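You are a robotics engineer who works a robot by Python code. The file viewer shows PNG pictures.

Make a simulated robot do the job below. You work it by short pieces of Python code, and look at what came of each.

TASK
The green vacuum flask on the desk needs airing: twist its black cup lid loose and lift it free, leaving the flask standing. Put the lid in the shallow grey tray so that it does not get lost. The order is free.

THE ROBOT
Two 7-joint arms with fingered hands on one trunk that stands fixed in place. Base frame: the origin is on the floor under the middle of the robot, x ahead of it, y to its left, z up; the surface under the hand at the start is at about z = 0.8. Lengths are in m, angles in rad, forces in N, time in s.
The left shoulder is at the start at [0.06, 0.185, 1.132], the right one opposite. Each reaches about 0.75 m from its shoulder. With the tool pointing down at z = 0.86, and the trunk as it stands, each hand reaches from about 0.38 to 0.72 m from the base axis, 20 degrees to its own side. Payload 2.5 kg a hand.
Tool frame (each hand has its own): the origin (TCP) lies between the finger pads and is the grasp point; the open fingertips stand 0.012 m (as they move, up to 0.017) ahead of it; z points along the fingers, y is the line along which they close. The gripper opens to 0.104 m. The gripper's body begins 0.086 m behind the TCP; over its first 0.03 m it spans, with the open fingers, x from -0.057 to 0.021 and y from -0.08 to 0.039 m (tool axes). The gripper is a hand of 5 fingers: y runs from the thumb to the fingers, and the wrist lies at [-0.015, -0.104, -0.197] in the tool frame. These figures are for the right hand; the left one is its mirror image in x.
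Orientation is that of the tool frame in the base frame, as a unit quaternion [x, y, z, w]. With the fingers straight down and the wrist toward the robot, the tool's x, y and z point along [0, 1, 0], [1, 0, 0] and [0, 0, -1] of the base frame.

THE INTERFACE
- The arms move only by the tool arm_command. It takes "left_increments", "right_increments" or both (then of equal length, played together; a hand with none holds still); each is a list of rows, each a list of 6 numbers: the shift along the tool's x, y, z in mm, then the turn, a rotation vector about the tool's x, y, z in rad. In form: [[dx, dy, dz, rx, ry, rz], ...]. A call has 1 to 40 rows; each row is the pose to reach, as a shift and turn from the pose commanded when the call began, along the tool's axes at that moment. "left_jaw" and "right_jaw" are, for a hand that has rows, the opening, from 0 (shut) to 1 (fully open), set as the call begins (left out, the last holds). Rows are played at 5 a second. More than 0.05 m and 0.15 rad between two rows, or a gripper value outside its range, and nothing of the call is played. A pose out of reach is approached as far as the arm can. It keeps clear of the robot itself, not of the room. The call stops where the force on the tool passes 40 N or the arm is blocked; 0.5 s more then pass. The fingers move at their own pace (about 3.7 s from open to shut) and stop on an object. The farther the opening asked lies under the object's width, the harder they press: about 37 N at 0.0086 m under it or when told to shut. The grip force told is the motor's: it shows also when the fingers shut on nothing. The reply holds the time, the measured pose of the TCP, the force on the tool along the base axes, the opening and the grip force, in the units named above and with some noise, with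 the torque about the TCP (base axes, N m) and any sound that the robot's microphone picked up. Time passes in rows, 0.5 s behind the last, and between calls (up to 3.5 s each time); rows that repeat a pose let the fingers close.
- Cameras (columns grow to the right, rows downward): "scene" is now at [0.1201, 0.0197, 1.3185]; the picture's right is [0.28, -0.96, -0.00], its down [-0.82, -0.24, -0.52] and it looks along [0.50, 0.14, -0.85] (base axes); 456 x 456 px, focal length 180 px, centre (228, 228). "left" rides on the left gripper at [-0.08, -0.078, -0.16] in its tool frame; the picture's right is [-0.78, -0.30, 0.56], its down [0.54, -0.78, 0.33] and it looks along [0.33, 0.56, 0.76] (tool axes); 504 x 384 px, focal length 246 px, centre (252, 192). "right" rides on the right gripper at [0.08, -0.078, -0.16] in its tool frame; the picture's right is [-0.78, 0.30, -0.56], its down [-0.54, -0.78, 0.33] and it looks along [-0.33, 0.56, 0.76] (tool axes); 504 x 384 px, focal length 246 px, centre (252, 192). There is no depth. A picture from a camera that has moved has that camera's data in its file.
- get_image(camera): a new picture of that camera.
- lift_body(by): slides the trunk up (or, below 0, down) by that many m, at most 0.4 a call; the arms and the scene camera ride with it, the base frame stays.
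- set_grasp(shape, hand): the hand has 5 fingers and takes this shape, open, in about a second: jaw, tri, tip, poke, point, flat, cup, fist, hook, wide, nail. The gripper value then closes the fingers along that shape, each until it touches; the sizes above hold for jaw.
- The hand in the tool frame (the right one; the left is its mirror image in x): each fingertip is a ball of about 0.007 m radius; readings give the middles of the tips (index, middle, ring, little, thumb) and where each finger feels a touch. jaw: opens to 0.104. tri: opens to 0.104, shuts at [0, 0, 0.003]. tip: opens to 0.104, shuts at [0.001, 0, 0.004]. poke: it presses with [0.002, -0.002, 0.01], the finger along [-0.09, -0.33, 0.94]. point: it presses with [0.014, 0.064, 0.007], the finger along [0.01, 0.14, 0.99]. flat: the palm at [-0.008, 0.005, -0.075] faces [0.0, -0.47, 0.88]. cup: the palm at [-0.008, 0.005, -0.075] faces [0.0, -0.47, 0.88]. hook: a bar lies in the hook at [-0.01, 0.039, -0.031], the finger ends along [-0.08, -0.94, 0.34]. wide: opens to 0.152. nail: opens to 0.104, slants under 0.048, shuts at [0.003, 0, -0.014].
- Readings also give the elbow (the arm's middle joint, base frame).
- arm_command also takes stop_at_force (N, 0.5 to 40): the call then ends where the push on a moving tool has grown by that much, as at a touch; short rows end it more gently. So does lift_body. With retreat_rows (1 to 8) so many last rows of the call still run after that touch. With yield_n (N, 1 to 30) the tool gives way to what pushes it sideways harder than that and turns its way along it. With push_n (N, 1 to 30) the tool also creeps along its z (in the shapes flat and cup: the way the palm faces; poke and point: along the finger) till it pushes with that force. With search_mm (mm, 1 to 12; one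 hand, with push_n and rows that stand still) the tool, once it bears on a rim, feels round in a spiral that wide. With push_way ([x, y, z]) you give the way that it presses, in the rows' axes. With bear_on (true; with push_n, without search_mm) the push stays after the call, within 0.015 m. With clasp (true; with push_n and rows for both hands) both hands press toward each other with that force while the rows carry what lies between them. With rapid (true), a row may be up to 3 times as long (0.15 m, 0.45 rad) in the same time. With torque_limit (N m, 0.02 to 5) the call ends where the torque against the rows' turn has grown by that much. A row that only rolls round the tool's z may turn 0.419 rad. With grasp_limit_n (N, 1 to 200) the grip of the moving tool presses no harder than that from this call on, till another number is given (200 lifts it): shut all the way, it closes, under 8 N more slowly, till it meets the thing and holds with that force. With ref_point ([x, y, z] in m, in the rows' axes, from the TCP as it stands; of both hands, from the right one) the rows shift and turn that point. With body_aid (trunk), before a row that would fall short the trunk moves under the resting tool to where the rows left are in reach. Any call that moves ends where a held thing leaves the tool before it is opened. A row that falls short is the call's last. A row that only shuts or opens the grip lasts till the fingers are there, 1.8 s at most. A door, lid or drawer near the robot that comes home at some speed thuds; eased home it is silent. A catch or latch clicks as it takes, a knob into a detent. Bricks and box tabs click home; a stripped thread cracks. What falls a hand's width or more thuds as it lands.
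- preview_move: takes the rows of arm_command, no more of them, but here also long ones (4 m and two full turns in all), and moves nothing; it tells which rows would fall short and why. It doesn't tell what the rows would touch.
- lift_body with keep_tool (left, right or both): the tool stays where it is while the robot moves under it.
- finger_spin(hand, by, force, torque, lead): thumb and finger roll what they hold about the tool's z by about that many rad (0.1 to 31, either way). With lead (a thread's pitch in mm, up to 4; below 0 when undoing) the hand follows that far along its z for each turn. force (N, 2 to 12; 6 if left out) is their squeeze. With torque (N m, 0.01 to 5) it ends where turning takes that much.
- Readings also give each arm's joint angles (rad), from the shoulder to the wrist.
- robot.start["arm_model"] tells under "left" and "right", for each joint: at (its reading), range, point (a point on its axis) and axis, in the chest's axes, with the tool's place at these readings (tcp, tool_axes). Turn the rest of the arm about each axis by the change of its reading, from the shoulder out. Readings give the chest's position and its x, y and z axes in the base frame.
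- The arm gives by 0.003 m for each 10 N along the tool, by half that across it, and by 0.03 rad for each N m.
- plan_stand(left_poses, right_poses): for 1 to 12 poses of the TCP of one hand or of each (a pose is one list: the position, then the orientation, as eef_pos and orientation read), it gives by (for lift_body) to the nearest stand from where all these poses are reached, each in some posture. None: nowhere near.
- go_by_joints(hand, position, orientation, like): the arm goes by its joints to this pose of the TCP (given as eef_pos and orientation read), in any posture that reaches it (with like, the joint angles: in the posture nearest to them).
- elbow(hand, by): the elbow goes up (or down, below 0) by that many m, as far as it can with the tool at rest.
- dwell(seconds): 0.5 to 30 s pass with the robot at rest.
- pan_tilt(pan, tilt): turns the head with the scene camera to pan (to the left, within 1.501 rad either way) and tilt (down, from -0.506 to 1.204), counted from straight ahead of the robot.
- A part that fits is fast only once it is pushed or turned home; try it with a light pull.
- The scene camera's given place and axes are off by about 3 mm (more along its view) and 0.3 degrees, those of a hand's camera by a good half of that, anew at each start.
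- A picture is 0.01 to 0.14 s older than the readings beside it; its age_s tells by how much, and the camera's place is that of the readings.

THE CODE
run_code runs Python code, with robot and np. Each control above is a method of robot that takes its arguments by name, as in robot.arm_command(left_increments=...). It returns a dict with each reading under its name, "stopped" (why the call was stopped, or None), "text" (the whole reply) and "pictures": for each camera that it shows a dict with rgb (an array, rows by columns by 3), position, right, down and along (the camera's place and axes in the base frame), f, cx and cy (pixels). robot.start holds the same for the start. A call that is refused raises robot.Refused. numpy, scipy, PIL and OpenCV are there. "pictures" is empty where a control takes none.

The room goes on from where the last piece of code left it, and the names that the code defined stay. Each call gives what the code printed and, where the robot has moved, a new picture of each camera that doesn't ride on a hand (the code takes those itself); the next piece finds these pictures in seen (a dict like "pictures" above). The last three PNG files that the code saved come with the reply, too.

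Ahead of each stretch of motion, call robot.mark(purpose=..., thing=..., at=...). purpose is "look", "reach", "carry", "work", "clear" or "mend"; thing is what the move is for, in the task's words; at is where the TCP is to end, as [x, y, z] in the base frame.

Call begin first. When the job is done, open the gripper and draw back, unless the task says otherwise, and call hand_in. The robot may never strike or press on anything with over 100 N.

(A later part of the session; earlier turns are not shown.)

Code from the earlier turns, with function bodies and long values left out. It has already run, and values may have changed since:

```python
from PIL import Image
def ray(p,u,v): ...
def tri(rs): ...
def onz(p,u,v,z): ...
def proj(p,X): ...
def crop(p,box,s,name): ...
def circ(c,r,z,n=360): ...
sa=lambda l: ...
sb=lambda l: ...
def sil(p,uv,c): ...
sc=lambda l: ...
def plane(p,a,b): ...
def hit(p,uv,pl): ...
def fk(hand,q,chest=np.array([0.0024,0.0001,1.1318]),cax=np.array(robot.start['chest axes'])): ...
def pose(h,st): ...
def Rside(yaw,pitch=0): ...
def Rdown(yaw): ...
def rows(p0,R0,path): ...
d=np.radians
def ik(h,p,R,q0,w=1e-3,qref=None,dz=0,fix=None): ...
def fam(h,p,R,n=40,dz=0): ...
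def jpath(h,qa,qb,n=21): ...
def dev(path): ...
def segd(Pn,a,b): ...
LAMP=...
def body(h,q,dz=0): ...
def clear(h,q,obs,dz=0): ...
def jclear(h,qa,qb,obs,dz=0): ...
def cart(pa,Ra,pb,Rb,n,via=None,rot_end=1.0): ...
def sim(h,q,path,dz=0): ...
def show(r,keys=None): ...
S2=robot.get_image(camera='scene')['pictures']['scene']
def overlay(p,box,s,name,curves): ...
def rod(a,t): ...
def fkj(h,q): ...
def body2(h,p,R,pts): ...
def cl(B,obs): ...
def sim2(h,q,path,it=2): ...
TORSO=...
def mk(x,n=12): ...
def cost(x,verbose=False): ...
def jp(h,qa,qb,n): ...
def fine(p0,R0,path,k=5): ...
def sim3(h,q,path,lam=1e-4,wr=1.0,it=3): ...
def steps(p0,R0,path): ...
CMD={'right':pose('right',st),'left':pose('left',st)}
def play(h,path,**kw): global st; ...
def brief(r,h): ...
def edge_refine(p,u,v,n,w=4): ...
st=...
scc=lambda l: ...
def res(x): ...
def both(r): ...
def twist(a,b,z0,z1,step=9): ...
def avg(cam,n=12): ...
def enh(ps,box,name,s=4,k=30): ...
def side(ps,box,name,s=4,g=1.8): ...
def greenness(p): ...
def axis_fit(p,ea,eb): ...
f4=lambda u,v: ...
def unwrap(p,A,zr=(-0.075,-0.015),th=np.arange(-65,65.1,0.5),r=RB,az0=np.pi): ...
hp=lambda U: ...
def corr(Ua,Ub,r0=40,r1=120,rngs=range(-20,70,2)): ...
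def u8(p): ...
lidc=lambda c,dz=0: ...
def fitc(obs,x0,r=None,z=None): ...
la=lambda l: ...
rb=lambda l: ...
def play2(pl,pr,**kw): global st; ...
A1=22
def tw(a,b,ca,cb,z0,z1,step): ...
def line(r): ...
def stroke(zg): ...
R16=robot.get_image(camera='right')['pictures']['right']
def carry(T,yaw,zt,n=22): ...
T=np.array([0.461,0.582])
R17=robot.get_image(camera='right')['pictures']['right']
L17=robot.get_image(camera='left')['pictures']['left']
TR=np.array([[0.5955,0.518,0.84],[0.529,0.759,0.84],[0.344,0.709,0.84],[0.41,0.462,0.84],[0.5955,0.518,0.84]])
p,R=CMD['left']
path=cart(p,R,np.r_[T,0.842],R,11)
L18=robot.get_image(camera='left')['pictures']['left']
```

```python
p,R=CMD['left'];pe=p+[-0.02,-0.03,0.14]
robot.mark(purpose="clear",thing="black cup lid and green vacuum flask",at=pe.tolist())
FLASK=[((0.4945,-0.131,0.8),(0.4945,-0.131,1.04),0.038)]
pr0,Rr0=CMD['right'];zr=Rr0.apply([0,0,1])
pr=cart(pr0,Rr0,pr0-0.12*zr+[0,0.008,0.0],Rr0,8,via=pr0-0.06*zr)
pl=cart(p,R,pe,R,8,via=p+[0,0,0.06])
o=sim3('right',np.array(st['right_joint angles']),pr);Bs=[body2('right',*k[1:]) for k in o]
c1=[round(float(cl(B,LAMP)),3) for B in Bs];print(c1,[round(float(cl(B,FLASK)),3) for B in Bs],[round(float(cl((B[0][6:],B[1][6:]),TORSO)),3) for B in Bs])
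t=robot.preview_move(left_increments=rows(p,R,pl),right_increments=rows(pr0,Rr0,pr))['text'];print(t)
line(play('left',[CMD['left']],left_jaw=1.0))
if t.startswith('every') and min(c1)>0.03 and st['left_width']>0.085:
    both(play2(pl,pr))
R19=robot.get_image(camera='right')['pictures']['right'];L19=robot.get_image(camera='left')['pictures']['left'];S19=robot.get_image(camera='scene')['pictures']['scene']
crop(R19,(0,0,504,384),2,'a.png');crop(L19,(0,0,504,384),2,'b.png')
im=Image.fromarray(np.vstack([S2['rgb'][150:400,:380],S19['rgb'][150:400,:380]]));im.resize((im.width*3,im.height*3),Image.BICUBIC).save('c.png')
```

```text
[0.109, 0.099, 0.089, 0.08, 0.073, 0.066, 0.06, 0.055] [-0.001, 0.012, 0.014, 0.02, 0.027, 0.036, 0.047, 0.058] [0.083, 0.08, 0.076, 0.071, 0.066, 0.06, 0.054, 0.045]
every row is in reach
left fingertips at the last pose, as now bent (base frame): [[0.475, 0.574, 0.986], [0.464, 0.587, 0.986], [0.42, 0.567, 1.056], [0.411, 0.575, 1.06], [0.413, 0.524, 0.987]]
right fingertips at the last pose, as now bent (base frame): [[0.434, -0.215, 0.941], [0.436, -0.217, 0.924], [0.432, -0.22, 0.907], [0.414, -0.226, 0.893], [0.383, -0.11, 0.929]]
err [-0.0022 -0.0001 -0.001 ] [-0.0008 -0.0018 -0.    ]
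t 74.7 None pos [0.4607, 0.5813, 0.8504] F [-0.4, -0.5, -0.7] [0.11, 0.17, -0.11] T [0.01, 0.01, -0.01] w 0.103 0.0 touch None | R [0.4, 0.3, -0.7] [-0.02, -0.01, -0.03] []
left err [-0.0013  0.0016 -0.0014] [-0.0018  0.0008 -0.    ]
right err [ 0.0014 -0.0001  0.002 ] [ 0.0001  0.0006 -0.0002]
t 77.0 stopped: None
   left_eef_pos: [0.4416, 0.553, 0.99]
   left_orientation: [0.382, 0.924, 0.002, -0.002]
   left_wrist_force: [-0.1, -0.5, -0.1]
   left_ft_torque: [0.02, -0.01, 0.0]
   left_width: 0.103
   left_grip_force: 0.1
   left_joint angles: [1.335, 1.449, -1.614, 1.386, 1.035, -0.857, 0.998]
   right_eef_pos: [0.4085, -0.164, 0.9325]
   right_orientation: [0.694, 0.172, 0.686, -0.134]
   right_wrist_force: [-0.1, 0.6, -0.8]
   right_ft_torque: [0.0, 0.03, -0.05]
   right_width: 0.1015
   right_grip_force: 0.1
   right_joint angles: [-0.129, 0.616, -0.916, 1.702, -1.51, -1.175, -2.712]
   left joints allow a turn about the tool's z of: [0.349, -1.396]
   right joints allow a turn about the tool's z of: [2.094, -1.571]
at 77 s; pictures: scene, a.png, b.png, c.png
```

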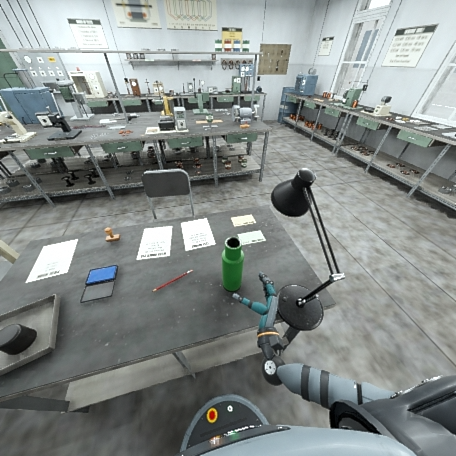

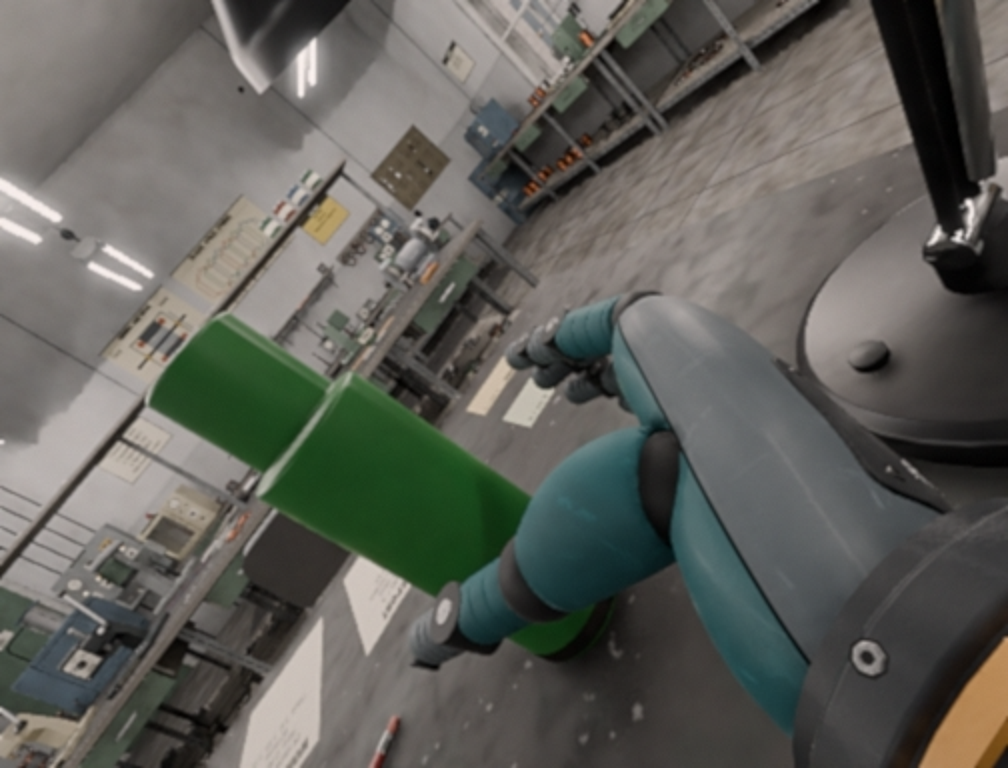

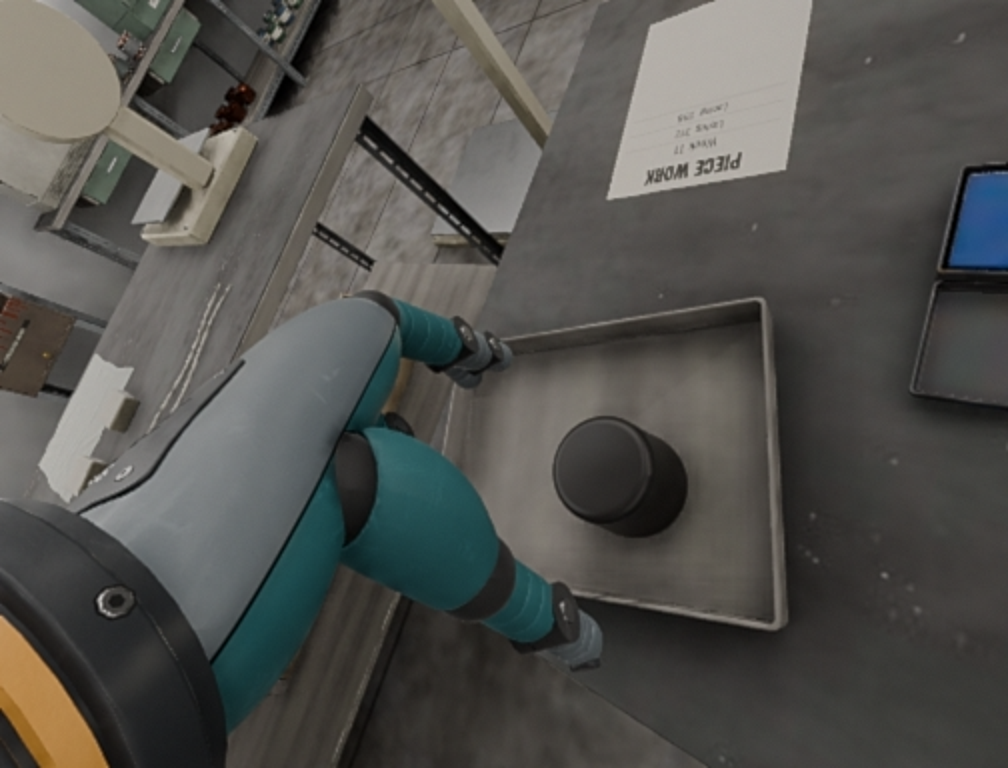

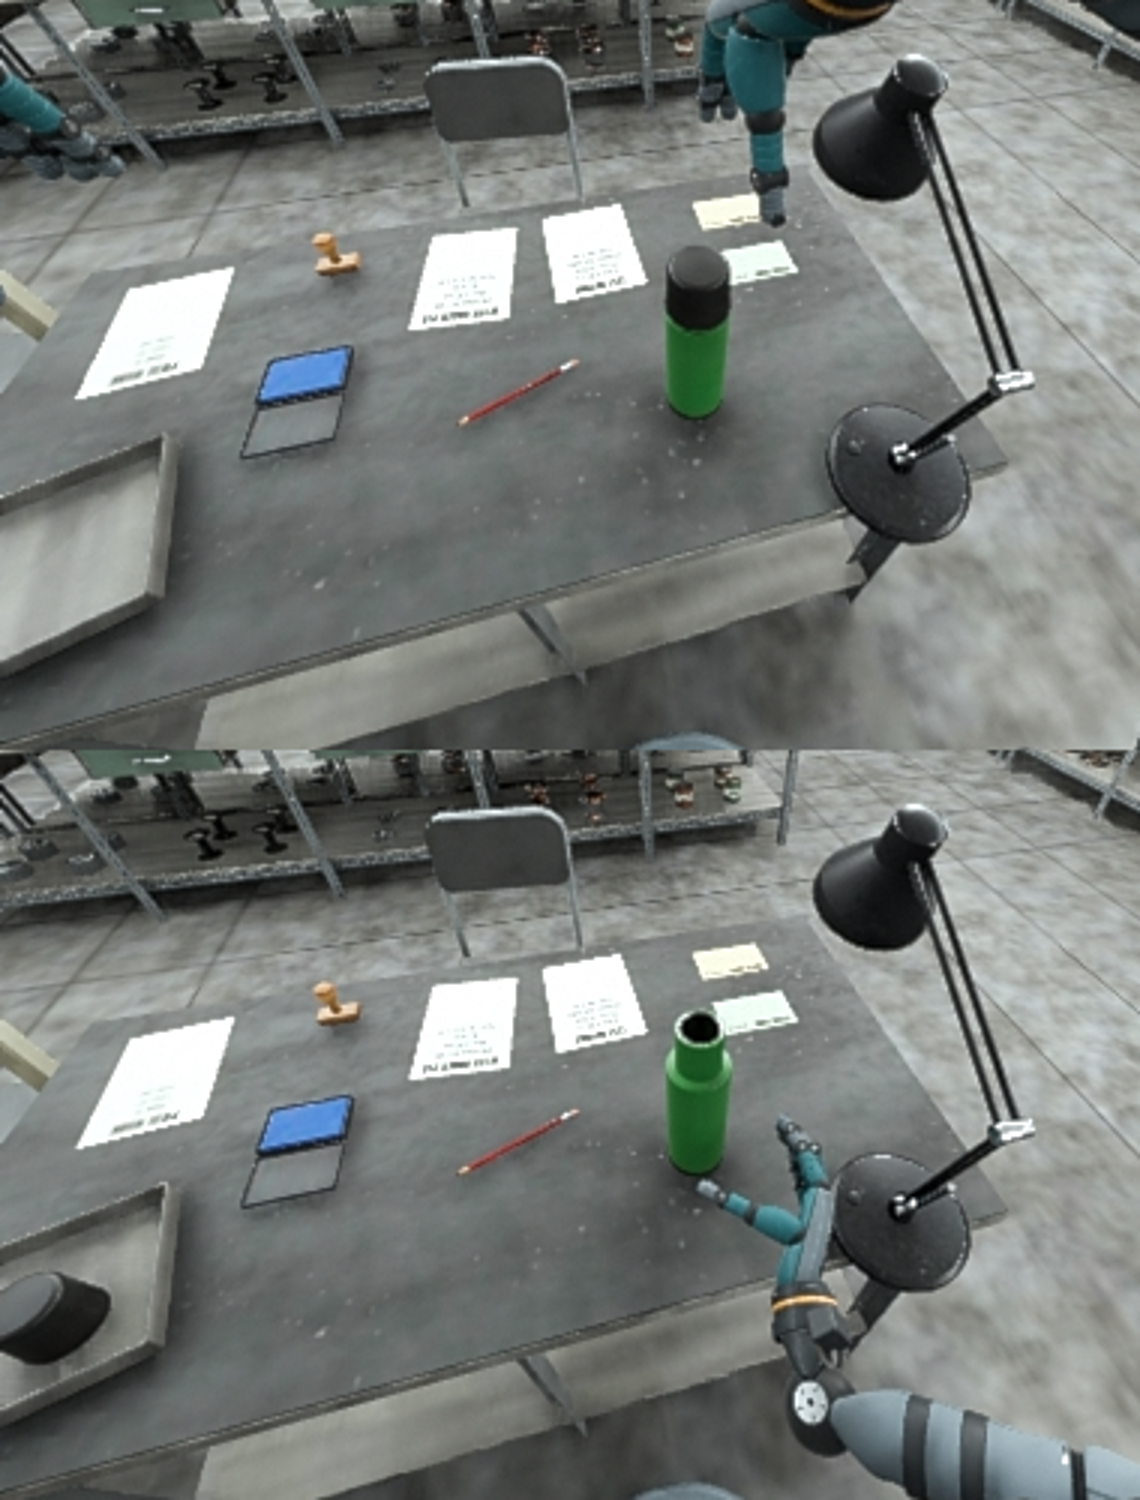

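Request:
hand_in()

```text
Handed in.
```

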